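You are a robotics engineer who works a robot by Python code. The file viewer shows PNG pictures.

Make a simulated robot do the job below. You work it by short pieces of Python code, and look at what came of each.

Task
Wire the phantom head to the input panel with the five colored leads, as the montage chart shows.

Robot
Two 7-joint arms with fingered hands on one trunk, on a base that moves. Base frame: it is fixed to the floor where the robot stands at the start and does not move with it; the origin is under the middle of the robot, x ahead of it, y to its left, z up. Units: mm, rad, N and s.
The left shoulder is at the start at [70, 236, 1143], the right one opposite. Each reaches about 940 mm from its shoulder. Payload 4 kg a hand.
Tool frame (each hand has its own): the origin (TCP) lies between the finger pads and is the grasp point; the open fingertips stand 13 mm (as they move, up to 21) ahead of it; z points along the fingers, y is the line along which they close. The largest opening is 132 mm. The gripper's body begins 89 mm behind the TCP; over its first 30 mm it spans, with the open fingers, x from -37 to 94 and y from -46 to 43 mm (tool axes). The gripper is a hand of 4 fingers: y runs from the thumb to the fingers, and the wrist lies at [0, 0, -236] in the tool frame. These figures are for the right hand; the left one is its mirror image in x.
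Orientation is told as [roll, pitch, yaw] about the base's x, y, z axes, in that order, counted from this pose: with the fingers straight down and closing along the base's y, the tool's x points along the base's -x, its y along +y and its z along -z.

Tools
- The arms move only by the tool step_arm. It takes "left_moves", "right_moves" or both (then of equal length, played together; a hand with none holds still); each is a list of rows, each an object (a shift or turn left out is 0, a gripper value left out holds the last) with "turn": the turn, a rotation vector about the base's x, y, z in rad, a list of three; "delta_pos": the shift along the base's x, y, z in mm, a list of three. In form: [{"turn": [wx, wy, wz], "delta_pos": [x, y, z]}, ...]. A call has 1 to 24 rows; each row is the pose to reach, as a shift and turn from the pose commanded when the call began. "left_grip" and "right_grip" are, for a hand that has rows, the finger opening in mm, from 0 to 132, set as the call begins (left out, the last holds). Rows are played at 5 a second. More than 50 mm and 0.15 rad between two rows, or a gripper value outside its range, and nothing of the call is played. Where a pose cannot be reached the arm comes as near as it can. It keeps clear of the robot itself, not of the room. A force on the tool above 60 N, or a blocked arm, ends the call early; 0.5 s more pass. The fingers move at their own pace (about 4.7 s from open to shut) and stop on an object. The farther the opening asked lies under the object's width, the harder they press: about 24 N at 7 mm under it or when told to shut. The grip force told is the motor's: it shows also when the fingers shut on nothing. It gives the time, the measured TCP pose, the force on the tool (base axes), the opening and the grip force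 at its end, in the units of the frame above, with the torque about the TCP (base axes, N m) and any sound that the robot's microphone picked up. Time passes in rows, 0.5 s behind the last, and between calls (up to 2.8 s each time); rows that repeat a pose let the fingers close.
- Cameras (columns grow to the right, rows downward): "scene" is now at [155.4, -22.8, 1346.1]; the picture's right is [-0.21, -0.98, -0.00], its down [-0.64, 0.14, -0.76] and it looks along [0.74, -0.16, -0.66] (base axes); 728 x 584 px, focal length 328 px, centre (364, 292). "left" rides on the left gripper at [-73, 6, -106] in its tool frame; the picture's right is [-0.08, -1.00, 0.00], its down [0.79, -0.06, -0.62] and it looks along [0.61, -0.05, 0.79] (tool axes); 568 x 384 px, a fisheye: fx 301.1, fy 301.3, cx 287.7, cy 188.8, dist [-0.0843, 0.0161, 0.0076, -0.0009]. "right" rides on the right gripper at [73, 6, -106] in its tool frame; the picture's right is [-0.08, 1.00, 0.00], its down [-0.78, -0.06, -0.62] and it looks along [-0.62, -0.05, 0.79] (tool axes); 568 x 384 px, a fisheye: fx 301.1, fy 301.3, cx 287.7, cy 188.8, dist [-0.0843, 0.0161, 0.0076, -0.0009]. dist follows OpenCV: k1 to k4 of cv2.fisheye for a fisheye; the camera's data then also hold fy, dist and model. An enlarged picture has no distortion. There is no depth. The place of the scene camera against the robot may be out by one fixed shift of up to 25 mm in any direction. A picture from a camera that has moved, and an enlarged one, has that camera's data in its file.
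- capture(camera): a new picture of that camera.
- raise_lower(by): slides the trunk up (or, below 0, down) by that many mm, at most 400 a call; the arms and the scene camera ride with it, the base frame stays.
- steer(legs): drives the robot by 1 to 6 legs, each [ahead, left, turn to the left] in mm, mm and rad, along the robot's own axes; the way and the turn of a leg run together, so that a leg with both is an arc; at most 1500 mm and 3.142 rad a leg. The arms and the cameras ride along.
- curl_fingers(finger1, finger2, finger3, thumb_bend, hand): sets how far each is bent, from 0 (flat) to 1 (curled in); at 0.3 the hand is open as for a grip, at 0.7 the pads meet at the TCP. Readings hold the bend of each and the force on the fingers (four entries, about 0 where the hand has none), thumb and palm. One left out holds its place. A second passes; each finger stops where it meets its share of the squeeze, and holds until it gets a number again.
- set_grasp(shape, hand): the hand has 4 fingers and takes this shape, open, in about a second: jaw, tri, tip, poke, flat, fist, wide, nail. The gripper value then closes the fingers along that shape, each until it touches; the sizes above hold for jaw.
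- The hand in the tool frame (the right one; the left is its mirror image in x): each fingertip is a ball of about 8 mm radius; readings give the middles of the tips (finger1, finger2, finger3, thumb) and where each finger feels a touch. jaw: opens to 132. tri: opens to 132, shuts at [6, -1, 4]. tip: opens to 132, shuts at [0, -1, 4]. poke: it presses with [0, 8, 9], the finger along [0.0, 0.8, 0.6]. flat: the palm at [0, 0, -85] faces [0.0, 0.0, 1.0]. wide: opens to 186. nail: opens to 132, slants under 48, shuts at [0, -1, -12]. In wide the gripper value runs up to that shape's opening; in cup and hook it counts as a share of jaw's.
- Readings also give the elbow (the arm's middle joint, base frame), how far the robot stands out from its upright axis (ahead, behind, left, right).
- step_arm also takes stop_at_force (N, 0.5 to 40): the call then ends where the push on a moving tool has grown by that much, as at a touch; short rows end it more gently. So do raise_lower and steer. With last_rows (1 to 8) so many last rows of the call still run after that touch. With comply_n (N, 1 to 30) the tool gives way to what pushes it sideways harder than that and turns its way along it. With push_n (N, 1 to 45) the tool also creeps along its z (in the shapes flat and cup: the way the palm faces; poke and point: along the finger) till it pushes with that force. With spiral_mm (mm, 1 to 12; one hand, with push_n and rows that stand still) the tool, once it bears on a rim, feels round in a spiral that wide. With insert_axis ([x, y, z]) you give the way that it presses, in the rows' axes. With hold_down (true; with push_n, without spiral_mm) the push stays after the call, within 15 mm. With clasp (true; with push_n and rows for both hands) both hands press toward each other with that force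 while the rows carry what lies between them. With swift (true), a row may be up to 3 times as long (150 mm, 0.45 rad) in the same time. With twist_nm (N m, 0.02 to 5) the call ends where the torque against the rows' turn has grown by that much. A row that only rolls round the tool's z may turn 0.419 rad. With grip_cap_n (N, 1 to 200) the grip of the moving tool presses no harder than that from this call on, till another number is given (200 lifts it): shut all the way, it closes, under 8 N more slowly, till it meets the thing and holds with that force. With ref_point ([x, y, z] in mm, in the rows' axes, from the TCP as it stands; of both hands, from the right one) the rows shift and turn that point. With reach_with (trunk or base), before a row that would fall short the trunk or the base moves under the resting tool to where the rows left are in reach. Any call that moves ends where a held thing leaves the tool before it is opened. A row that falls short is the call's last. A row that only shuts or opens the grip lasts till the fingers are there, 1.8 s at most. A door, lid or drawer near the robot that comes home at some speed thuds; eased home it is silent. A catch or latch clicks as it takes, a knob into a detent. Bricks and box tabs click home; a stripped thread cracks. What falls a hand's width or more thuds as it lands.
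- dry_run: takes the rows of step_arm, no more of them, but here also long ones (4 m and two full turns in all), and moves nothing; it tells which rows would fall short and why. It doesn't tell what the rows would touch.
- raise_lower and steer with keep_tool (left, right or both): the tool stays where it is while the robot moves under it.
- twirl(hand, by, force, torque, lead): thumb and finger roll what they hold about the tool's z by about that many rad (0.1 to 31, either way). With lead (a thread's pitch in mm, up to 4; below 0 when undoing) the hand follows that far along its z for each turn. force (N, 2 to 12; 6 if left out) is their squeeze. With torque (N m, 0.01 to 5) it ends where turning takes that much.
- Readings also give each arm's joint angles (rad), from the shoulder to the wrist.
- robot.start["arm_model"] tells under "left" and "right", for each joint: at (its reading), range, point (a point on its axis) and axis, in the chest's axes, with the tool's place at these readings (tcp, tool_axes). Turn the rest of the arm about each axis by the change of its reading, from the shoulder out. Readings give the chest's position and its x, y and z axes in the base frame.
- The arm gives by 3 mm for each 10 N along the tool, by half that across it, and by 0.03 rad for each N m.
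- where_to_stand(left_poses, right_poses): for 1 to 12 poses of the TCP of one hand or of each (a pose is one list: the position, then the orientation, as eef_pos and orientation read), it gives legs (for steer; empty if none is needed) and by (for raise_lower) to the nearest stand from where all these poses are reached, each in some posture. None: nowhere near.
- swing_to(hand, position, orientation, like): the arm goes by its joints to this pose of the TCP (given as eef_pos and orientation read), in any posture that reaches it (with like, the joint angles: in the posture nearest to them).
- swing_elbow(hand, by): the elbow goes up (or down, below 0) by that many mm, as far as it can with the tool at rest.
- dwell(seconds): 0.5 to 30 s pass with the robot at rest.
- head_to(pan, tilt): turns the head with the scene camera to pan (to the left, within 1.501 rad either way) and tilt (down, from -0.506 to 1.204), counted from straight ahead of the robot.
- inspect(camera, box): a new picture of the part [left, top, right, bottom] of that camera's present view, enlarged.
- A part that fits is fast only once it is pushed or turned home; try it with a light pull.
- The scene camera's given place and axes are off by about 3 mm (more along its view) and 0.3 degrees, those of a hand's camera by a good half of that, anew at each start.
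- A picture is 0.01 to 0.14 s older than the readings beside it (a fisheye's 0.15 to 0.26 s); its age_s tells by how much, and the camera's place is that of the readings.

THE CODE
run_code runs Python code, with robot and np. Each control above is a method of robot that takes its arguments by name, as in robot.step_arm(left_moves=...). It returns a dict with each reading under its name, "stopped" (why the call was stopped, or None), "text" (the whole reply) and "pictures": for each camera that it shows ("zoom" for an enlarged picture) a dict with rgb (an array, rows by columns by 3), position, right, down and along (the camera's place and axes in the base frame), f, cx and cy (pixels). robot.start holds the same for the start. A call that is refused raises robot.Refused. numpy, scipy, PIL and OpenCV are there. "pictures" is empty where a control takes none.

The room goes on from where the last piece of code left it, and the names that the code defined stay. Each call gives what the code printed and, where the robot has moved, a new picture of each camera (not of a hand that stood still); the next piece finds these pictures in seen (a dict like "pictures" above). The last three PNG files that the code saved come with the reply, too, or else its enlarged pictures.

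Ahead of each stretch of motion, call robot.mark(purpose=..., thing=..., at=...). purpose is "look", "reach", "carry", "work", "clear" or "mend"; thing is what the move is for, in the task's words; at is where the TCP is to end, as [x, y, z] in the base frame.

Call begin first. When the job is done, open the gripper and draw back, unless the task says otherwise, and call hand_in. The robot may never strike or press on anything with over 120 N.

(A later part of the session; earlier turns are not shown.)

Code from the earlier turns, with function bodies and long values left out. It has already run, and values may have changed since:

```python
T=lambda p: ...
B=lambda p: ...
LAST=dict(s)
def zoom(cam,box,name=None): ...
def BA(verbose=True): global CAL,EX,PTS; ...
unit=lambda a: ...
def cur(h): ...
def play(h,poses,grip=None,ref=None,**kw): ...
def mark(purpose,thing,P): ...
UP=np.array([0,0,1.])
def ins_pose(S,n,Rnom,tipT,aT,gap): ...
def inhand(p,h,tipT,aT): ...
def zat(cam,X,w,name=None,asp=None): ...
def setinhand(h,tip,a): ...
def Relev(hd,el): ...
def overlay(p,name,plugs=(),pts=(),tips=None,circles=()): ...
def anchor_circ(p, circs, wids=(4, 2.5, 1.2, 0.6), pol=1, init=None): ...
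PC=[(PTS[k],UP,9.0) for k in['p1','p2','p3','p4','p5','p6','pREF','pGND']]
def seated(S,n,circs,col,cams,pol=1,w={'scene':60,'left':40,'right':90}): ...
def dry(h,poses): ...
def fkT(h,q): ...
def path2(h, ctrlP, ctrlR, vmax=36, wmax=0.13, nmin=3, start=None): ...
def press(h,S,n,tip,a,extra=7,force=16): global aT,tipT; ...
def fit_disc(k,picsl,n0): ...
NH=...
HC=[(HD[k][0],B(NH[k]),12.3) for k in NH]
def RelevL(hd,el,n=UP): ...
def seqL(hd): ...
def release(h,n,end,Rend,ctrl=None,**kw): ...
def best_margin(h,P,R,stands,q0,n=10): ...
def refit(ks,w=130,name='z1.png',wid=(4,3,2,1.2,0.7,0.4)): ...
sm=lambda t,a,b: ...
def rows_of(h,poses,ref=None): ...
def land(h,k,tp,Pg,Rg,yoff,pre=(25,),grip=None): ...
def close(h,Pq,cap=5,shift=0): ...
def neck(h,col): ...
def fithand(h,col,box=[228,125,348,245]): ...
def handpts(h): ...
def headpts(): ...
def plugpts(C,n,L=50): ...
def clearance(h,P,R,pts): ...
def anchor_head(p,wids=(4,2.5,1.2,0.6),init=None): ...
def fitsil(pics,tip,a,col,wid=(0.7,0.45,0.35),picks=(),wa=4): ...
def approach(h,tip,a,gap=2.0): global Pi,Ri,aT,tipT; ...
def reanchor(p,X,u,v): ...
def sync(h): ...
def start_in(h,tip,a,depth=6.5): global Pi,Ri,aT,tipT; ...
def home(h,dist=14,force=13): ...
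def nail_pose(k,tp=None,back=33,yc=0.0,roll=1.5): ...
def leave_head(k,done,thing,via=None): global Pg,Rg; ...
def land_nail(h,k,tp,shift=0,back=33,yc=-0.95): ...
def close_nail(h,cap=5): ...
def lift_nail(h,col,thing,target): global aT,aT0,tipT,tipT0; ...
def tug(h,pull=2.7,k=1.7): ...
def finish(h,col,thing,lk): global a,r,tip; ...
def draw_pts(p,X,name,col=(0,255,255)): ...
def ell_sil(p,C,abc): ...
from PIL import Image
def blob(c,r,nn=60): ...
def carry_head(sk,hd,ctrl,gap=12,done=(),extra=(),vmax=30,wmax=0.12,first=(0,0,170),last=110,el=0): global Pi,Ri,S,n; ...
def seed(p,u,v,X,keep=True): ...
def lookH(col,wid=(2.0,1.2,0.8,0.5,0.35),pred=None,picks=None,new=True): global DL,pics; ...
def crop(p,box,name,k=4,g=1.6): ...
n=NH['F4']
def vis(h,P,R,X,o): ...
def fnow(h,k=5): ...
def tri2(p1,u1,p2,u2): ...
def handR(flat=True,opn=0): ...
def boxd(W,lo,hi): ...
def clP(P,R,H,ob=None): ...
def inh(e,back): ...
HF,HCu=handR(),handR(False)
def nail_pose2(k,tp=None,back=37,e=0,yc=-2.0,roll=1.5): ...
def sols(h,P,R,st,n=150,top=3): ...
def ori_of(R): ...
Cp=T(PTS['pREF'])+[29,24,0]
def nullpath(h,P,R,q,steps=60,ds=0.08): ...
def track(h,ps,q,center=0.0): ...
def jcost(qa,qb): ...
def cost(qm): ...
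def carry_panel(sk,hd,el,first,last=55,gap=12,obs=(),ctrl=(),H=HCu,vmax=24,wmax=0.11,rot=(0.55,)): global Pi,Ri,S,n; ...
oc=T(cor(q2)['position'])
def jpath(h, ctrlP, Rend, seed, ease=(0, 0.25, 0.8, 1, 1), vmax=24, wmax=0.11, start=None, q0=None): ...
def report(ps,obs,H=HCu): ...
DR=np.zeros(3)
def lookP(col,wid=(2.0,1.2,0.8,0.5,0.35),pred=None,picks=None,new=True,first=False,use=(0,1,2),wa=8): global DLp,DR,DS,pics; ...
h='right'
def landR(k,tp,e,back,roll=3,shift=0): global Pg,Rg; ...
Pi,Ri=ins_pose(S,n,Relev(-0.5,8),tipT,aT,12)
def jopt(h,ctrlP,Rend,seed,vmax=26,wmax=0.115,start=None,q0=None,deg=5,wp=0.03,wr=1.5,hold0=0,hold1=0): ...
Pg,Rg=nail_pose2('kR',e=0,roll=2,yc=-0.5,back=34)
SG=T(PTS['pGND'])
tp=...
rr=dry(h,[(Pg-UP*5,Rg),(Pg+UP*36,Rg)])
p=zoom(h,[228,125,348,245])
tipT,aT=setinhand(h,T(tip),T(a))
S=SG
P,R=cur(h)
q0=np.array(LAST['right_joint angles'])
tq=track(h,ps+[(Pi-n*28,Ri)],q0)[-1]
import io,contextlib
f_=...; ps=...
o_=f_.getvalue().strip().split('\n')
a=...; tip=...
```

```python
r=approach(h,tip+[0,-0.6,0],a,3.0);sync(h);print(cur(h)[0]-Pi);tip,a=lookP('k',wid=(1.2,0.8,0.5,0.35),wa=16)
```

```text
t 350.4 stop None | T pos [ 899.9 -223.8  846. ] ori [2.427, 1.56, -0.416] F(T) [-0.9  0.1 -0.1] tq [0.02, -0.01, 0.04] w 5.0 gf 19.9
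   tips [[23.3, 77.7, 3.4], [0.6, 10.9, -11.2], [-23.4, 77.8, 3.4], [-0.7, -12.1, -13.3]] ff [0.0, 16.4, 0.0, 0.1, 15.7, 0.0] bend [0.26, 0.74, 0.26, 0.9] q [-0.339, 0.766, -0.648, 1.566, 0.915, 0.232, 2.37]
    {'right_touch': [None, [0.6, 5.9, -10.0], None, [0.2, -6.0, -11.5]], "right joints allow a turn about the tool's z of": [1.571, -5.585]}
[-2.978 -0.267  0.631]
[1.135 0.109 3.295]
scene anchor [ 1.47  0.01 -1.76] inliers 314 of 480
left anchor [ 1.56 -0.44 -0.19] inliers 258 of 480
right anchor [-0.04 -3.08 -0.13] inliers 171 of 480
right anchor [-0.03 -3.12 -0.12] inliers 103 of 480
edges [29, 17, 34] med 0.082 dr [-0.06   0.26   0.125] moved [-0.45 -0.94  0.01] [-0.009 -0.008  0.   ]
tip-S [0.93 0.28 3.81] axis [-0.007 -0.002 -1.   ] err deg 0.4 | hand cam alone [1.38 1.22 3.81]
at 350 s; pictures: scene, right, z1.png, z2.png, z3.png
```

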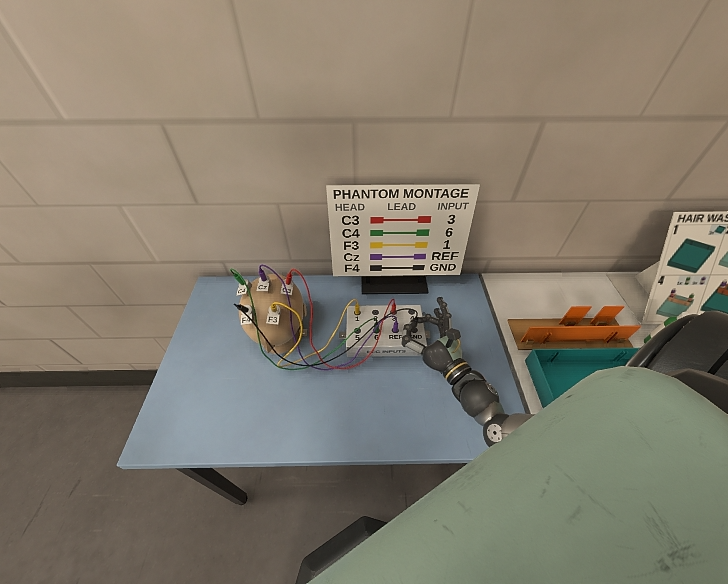

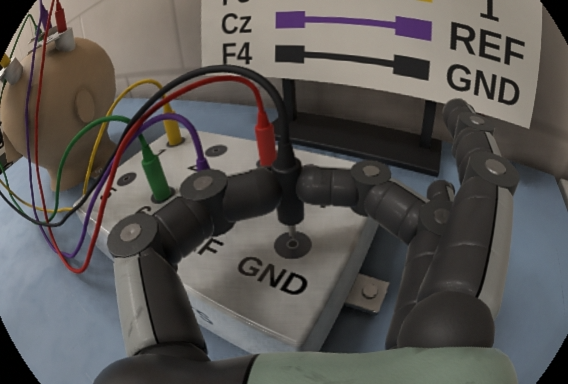

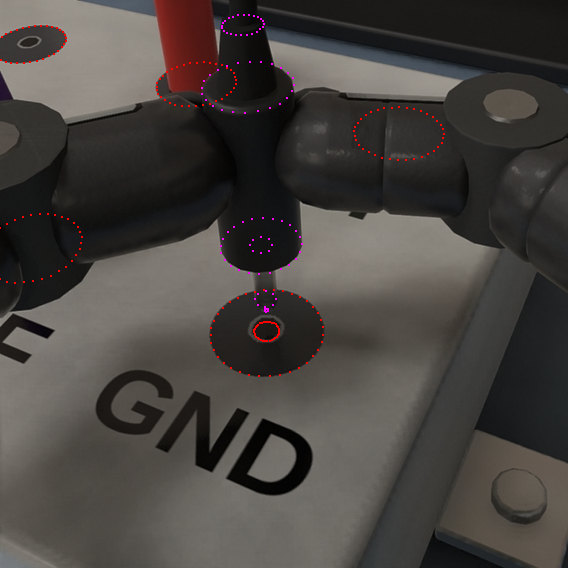

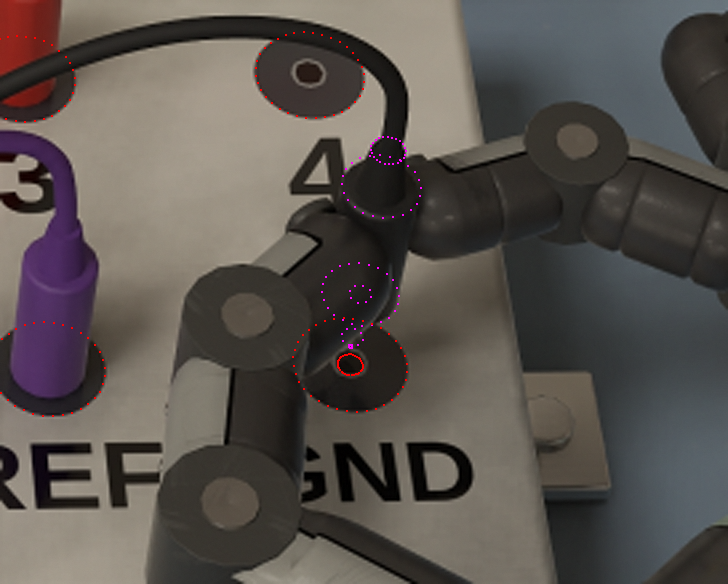

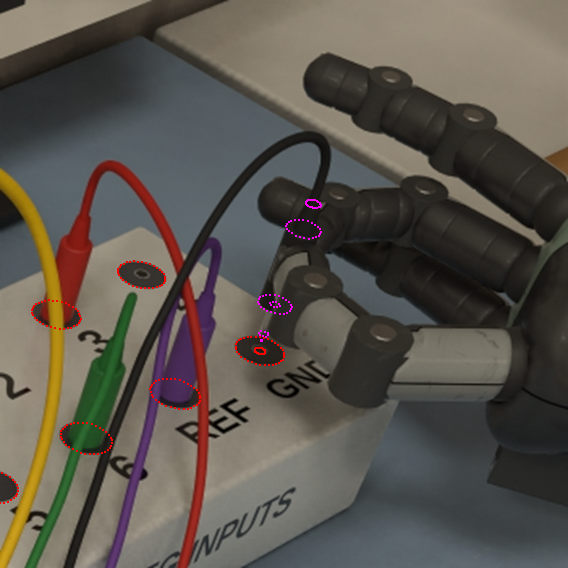

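```python
mark('work','black lead in GND, press its plug in',cur(h)[0]-n*17.8)
r=start_in(h,S+[0.3,0.1,3.7],unit(a-n));tip,a=lookP('k',wid=(1.2,0.8,0.5,0.35),wa=16)
if (tip-S)@n<-3.2 and r['stopped'] is None and T(r[h+'_mean force'])@n<6:
    r=home(h,dist=14+(tip-S)@n+6.0);sync(h);tip,a=lookP('k',wid=(1.2,0.8,0.5,0.35),wa=16)
```

```text
t 352.6 stop None | T pos [ 899.2 -223.7  836.2] ori [2.359, 1.562, -0.485] F(T) [-1.2 -0.   2.6] tq [-0.01, 0.03, -0.02] w 5.0 gf 20.3
   tips [[23.3, 77.7, 3.4], [0.6, 10.9, -11.2], [-23.4, 77.8, 3.4], [-0.7, -12.1, -13.3]] ff [0.0, 16.7, 0.0, 0.0, 15.9, 0.0] bend [0.26, 0.74, 0.26, 0.9] q [-0.328, 0.742, -0.649, 1.527, 0.909, 0.253, 2.375]
    {'left_mean force': [0.12, -0.1, -0.05], 'right_mean force': [-0.07, 0.76, 2.41], 'right_touch': [None, [0.4, 4.8, -9.7], None, [0.2, -5.8, -10.3]], "right joints allow a turn about the tool's z of": [1.571, -5.585]}
hand depth 6.1 Fn 2.4 Flat [-0.2  0.7  0. ]
scene anchor [ 1.36 -0.01 -1.69] inliers 322 of 480
left anchor [ 2.16  0.63 -0.1 ] inliers 258 of 480
right anchor [-0.17 -2.34 -1.3 ] inliers 197 of 480
right anchor [-0.09 -2.29 -1.42] inliers 148 of 480
edges [22, 17, 28] med 0.09 dr [-0.074  0.     0.093] moved [-1.55 -1.22  1.04] [-0.031 -0.02   0.001]
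tip-S [-0.24 -0.05 -6.24] axis [-0.031 -0.015 -0.999] err deg 2.0 | hand cam alone [ 1.31  1.17 -7.28]
t 355.2 stop None | T pos [ 899.3 -224.1  828.5] ori [2.688, 1.553, -0.157] F(T) [-2.3 -1.5 12.4] tq [0.0, 0.16, 0.02] w 5.1 gf 19.7
   tips [[23.3, 77.7, 3.4], [0.6, 10.9, -11.2], [-23.4, 77.8, 3.4], [-0.1, -12.7, -14.2]] ff [0.1, 17.8, 0.0, 0.1, 17.3, 0.0] bend [0.26, 0.74, 0.26, 0.9] q [-0.312, 0.712, -0.648, 1.477, 0.908, 0.286, 2.386]
    {'left_mean force': [-0.08, 0.19, 0.3], 'right_mean force': [-2.1, -0.38, 12.88], 'right_touch': [None, [0.5, 4.9, -10.9], None, [0.1, -6.0, -11.5]], "right joints allow a turn about the tool's z of": [1.745, -5.585], 'heard': 'snap'}
moved 8.6 Fn 12.9 Flat [-2.  -0.8  0. ] heard snap
scene anchor [ 1.32  0.03 -1.71] inliers 320 of 480
left anchor [-0.79  1.1   1.95] inliers 56 of 480
right anchor [ 0.68 -1.28 -0.84] inliers 207 of 480
right anchor [ 0.91 -1.19 -0.98] inliers 163 of 480
edges [1, 2, 15] med 0.126 dr [-0.001  0.     0.061] moved [-0.95 -1.16 -0.51] [-0.028 -0.011  0.   ]
tip-S [  0.45   0.36 -16.08] axis [-0.019 -0.003 -1.   ] err deg 1.1 | hand cam alone [  1.4    1.53 -15.57]
at 355 s; pictures: scene, right, z1.png, z2.png, z3.png
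```

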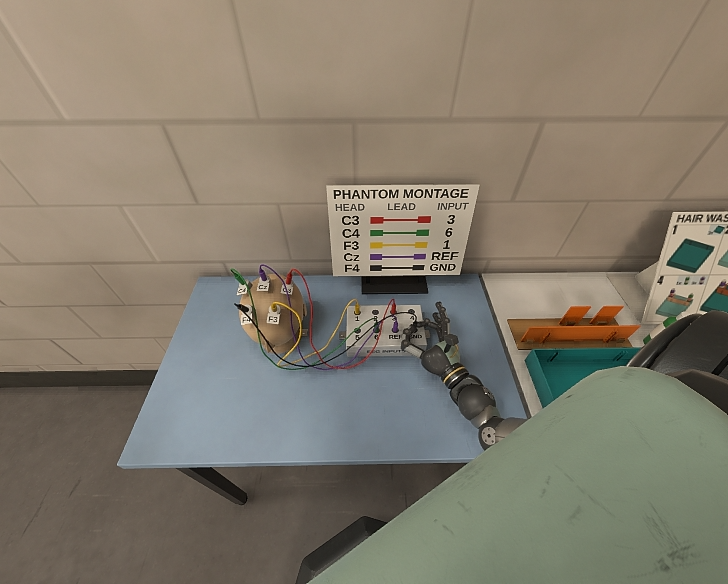

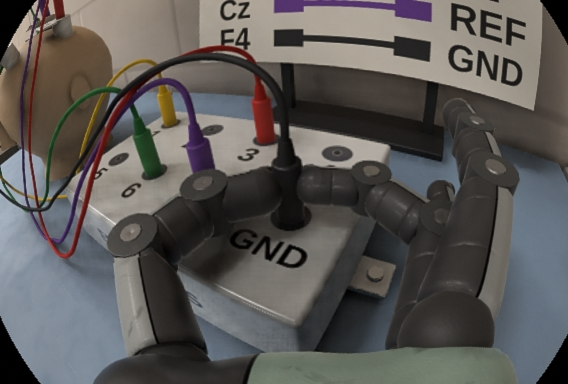

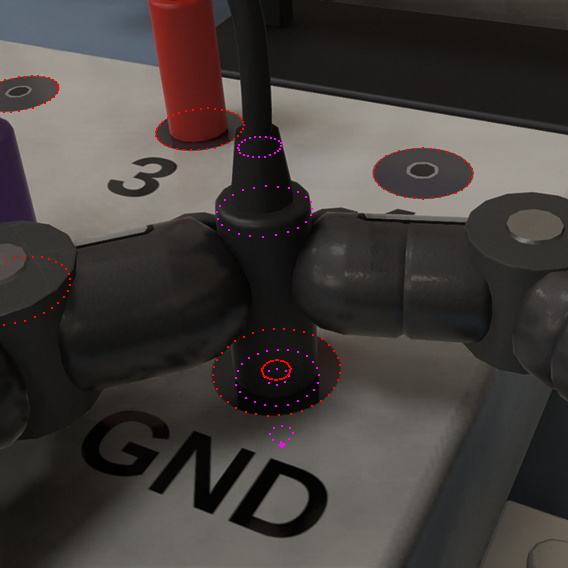

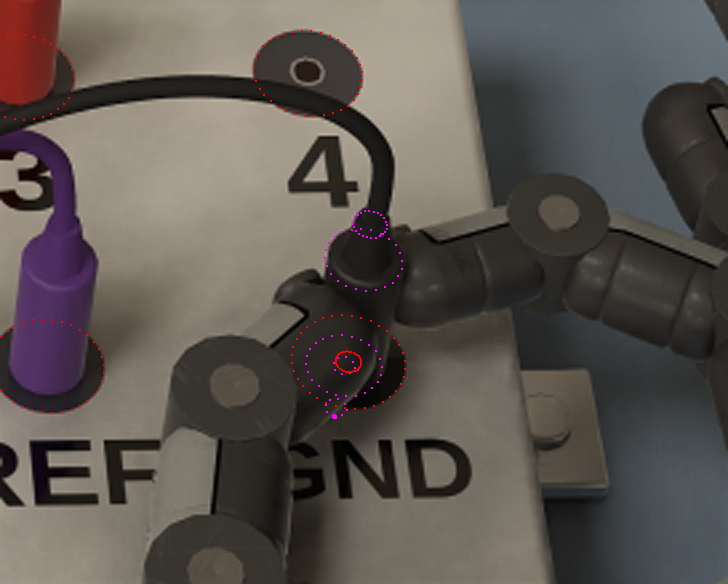

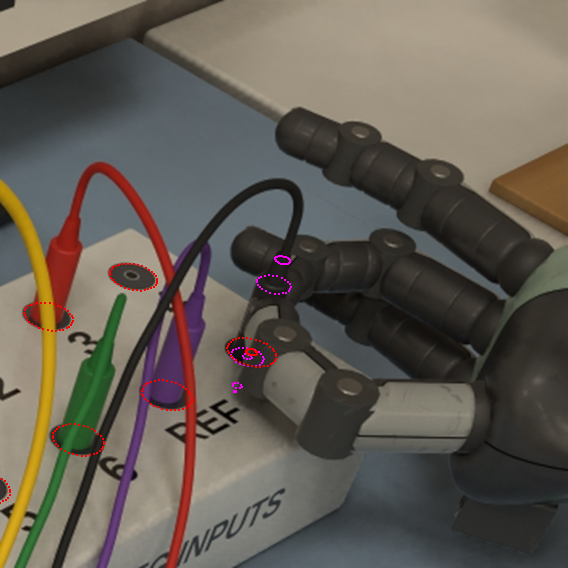

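```python
mark('work','black lead in GND, light pull on its plug',cur(h)[0]+n)
tug(h,pull=2.7,k=2.05);sync(h)
seated(S,n,PC,'k',['right','scene'])
im=np.array(Image.open('z1.png')).astype(float);Image.fromarray(np.clip(255*(im/255)**0.55,0,255).astype(np.uint8)).save('z1.png')
P,R=cur(h);bk=-R[:,2];PE=np.array([775,-335,960.])
ps=path2(h,[P+bk*70+n*25,PE],[R,R,Relev(45,20)],vmax=26,wmax=0.1);report(ps,['p6','pREF','p3','pGND'],handR(True,9));rr=dry(h,ps)
```

```text
t 356.9 stop None | T pos [ 897.3 -224.3  829.7] ori [2.524, 1.557, -0.32] F(T) [-0.2  0.9 -1. ] tq [0.06, 0.01, -0.02] w 4.9 gf 19.9
   tips [[23.3, 77.7, 3.4], [0.6, 10.9, -11.2], [-23.4, 77.8, 3.4], [0.3, -12.3, -12.9]] ff [0.0, 16.1, 0.0, 0.0, 16.7, 0.0] bend [0.26, 0.74, 0.26, 0.9] q [-0.323, 0.721, -0.644, 1.492, 0.908, 0.279, 2.381]
    {'left_mean force': [-0.03, 0.06, 0.29], 'right_mean force': [-0.14, 1.02, -0.43], 'right_touch': [None, [0.2, 4.5, -9.6], None, [0.5, -5.5, -11.6]], "right joints allow a turn about the tool's z of": [1.571, -5.585]}
pull mean -0.4 end -1.0 moved 1.2
right anchor [ 0.36 -1.4  -1.18] inliers 82 of 480
scene anchor [ 1.55 -0.04 -1.96] inliers 138 of 480
[890, -230, 833] [0.88 0.47 0.01] (11.6, 2) (7.9, 1) table 31 tip -10
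[877, -238, 840] [0.88 0.47 0.01] (19.3, 2) (19.3, 1) table 38 tip -3
[859, -251, 853] [0.88 0.48 0.  ] (34.1, 2) (40.9, 2) table 53 tip 10
[843, -264, 867] [ 0.87  0.49 -0.02] (52.4, 2) (61.7, 2) table 69 tip 29
[828, -277, 883] [ 0.86  0.52 -0.05] (73.6, 2) (81.6, 2) table 87 tip 54
[815, -290, 899] [ 0.83  0.54 -0.1 ] (96.7, 2) (102.9, 2) table 108 tip 80
[803, -302, 915] [ 0.8   0.58 -0.15] (120.0, 2) (124.3, 2) table 129 tip 105
[792, -314, 931] [ 0.76  0.61 -0.21] (142.5, 2) (145.2, 2) table 145 tip 129
[783, -325, 946] [ 0.72  0.64 -0.28] (164.0, 2) (164.0, 1) table 160 tip 152
[778, -332, 955] [ 0.68  0.66 -0.32] (177.6, 2) (175.7, 1) table 170 tip 167
[775, -335, 960] [ 0.66  0.66 -0.34] (184.2, 2) (181.4, 1) table 175 tip 174
every row is in reach
at 357 s; pictures: scene, right, z2.png, z1.png
```

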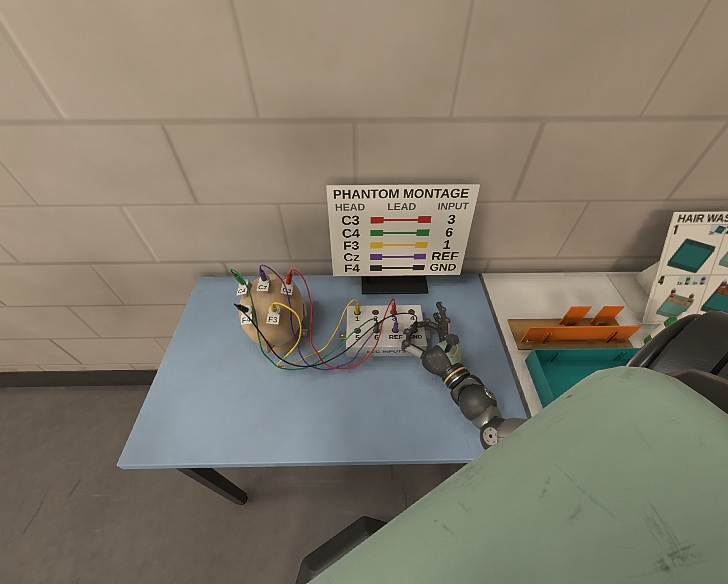

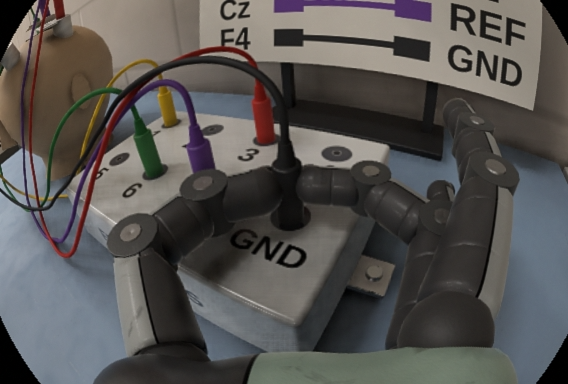

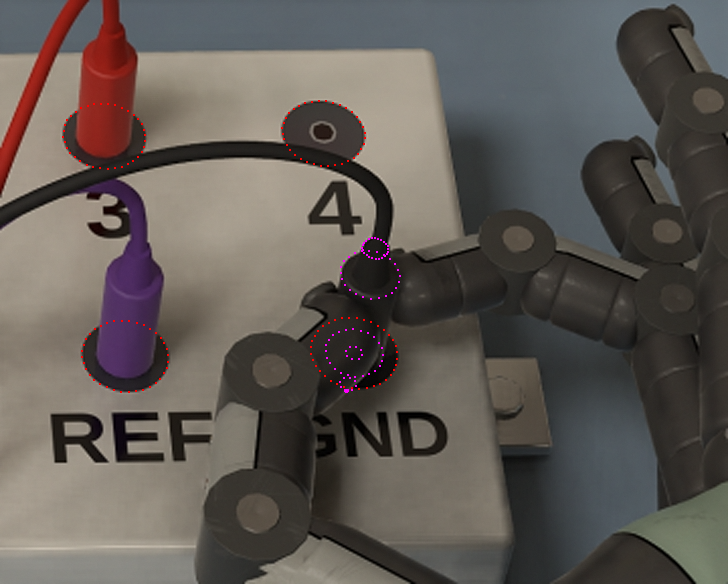

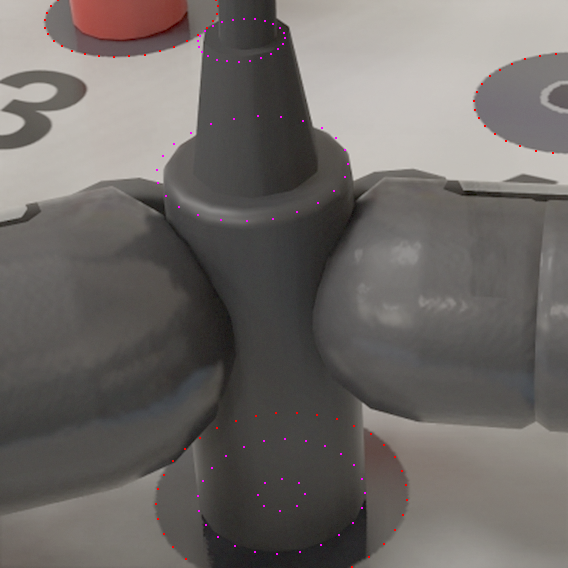

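```python
P,R=cur(h);r=play(h,[(P+n*1.2,R)]*4);sync(h);Fp=T(r['right_mean force'])@n;mv=(cur(h)[0]-P)@n;print('pull',Fp,'moved',mv)
if -6<Fp<-1.5 and mv<2.2:
    P,R=cur(h);bk=-R[:,2];mark('clear','black lead in GND',PE)
    ps=[(P-n*0.8,R)]*2+path2(h,[P+bk*70+n*25,PE],[R,R,Relev(45,20)],vmax=26,wmax=0.1)
    r=play(h,ps,grip=24);sync(h)
zat('scene',Cp+[-10,0,10],85,'z1.png');zat('scene',T(PTS['Cz'])+[-45,0,0],90,'z2.png');zoom('left',[230,0,420,170],'z3.png')
```

```text
t 357.8 stop None | T pos [ 897.5 -224.3  830. ] ori [2.552, 1.558, -0.29] F(T) [-0.7  0.8 -4.6] tq [0.01, -0.06, -0.03] w 4.9 gf 19.8
   tips [[23.3, 77.7, 3.4], [0.6, 10.9, -11.2], [-23.4, 77.8, 3.4], [0.3, -12.3, -12.9]] ff [0.0, 16.2, 0.0, 0.1, 16.7, 0.0] bend [0.26, 0.74, 0.26, 0.9] q [-0.323, 0.721, -0.644, 1.496, 0.908, 0.278, 2.379]
    {'left_mean force': [-0.22, 0.06, 0.4], 'right_mean force': [-0.11, 1.45, -4.37], 'right_touch': [None, [-0.2, 5.1, -9.7], None, [-0.6, -6.0, -11.1]], "right joints allow a turn about the tool's z of": [1.571, -5.585]}
pull -4.369999999999999 moved 0.23941787827618555
t 362.9 stop None | T pos [ 776.1 -334.9  959.1] ori [0.0, 1.22, -2.558] F(T) [ 0.1 -0.1  0.2] tq [0.0, -0.02, 0.01] w 24.4 gf 0.0
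   tips [[22.9, 100.0, -10.1], [-0.1, 21.1, -11.6], [-23.1, 101.9, -12.3], [0.0, -20.9, -13.1]] ff [0.0, 0.0, 0.0, 0.0, 0.0, 0.0] bend [0.02, 0.68, 0.02, 0.52] q [-0.941, 1.74, -0.874, 2.149, 1.415, 0.077, 2.616]
    {"right joints allow a turn about the tool's z of": [0.349, -5.585]}
at 363 s; pictures: scene, right, z1.png, z2.png, z3.png
```

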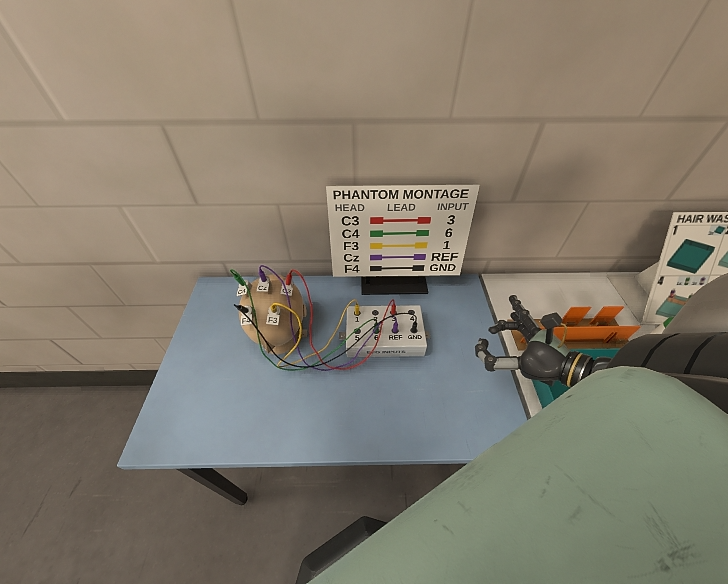

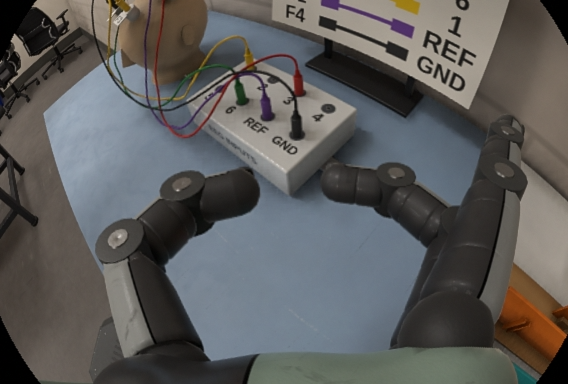

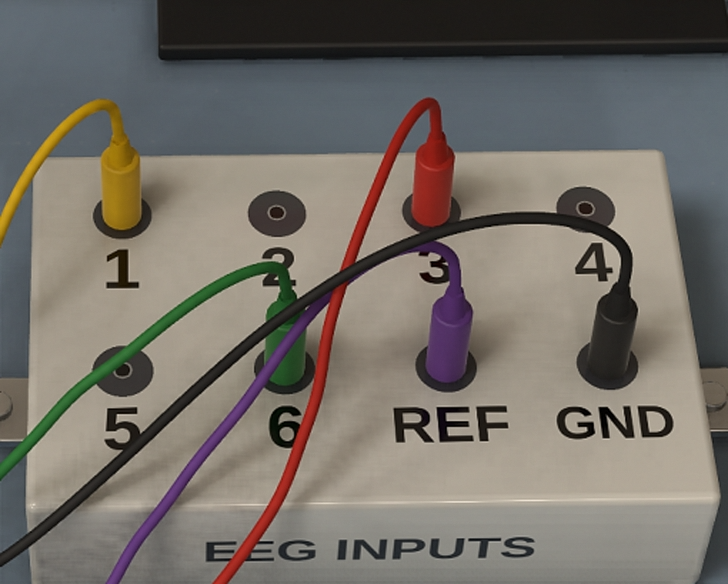

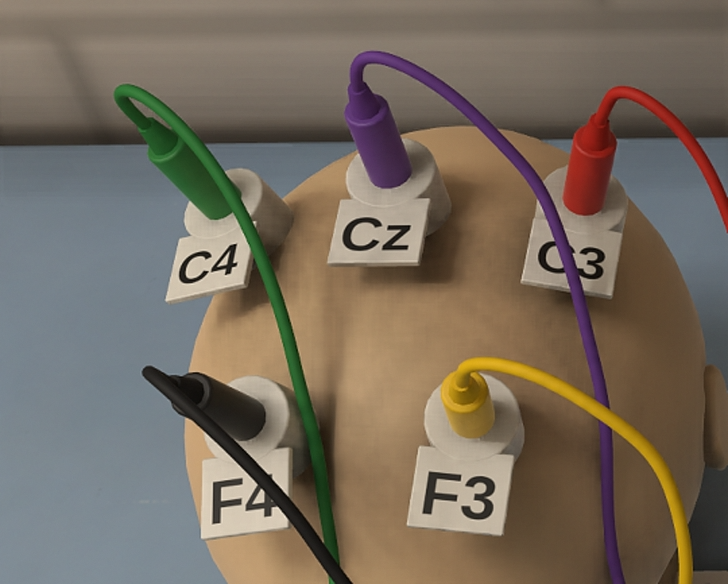

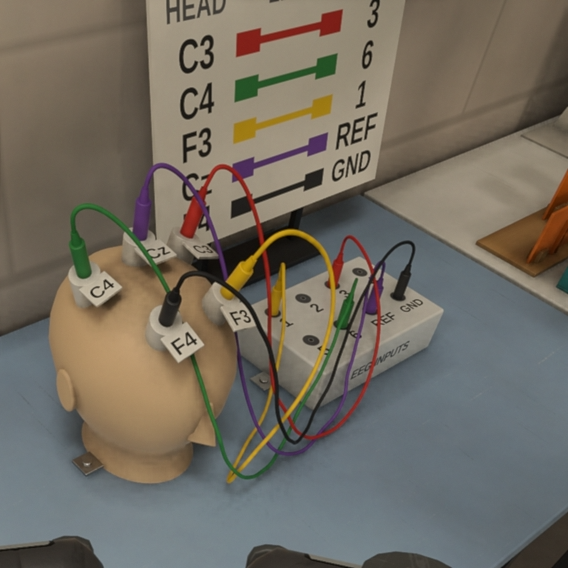

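```python
p=zat('right',Cp+[0,0,20],110);anchor_circ(p,PC,wids=(4,2.5,1.2,0.6),init=DR)
overlay(p,'z1.png',[(B(T(PTS[k])-UP*14),B(-UP)) for k in('p1','p3','p6','pREF','pGND')]);Image.open('z1.png').resize((1136,1136),Image.BICUBIC).save('z1.png')
p=zat('left',T(PTS['Cz'])+[-35,0,0],80);anchor_head(p,wids=(4,2.5,1.2,0.6),init=B(np.zeros(3)))
overlay(p,'z2.png',[(B(T(PTS[k])-NH[k]*14.2),B(-NH[k])) for k in NH],circles=HC);Image.open('z2.png').resize((1136,1136),Image.BICUBIC).save('z2.png')
zoom('left',[370,0,530,150],'z3.png');print(LAST['left_width'],LAST['right_width'],LAST['left_force'],LAST['right_force'])
```

```text
right anchor [ 0.42 -2.17  0.55] inliers 264 of 480
left anchor [-3.19 -0.38  0.85] inliers 136 of 165
23.5 24.4 [0.7, 0.7, -0.1] [0.1, -0.1, 0.2]
at 363 s; pictures: z1.png, z2.png, z3.png
```

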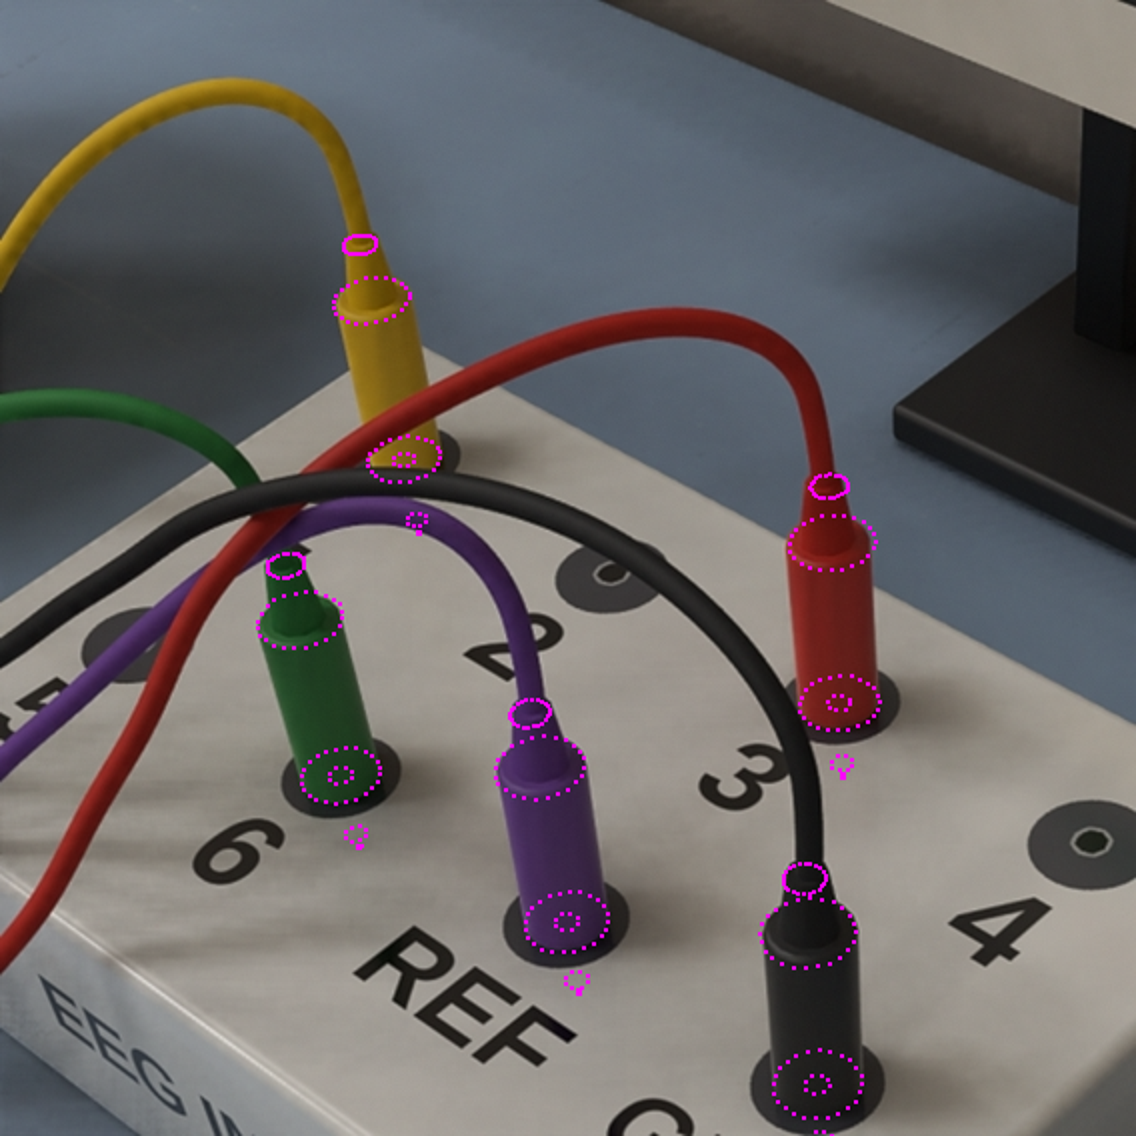

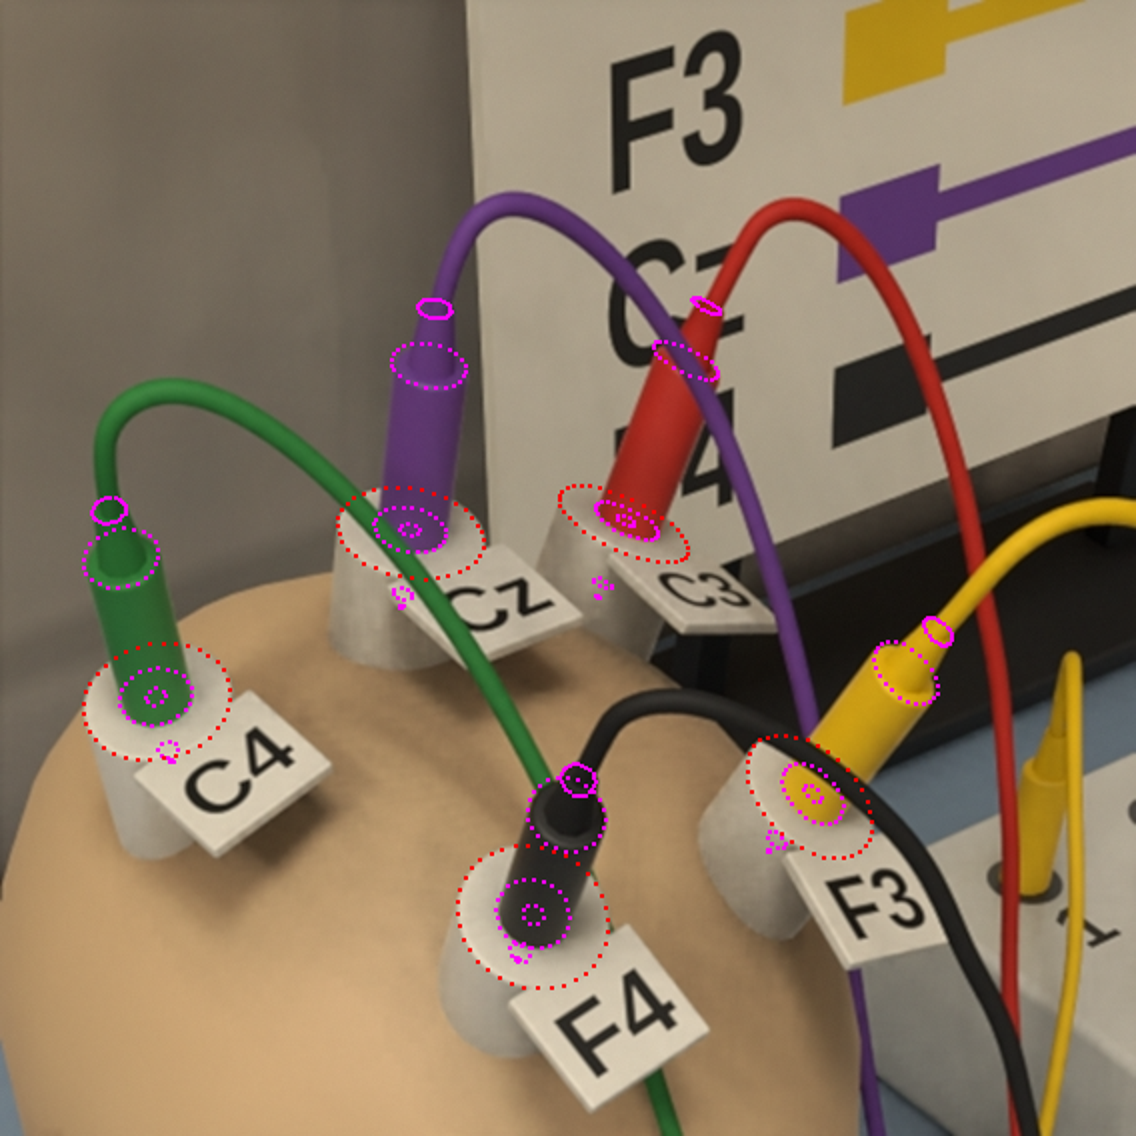

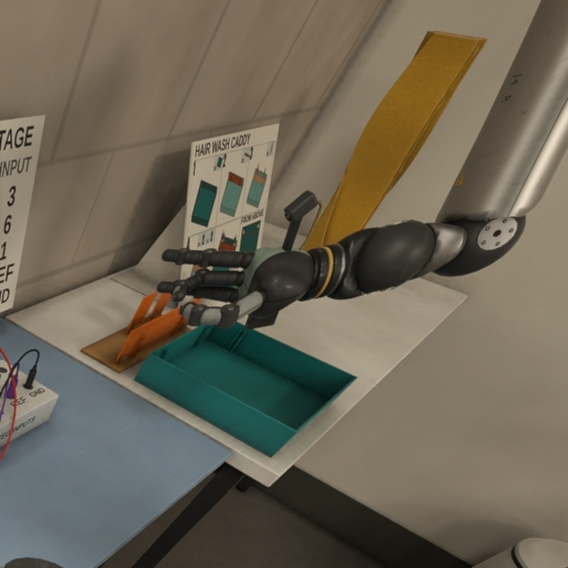

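Request:
hand_in()

```text
Handed in.
```

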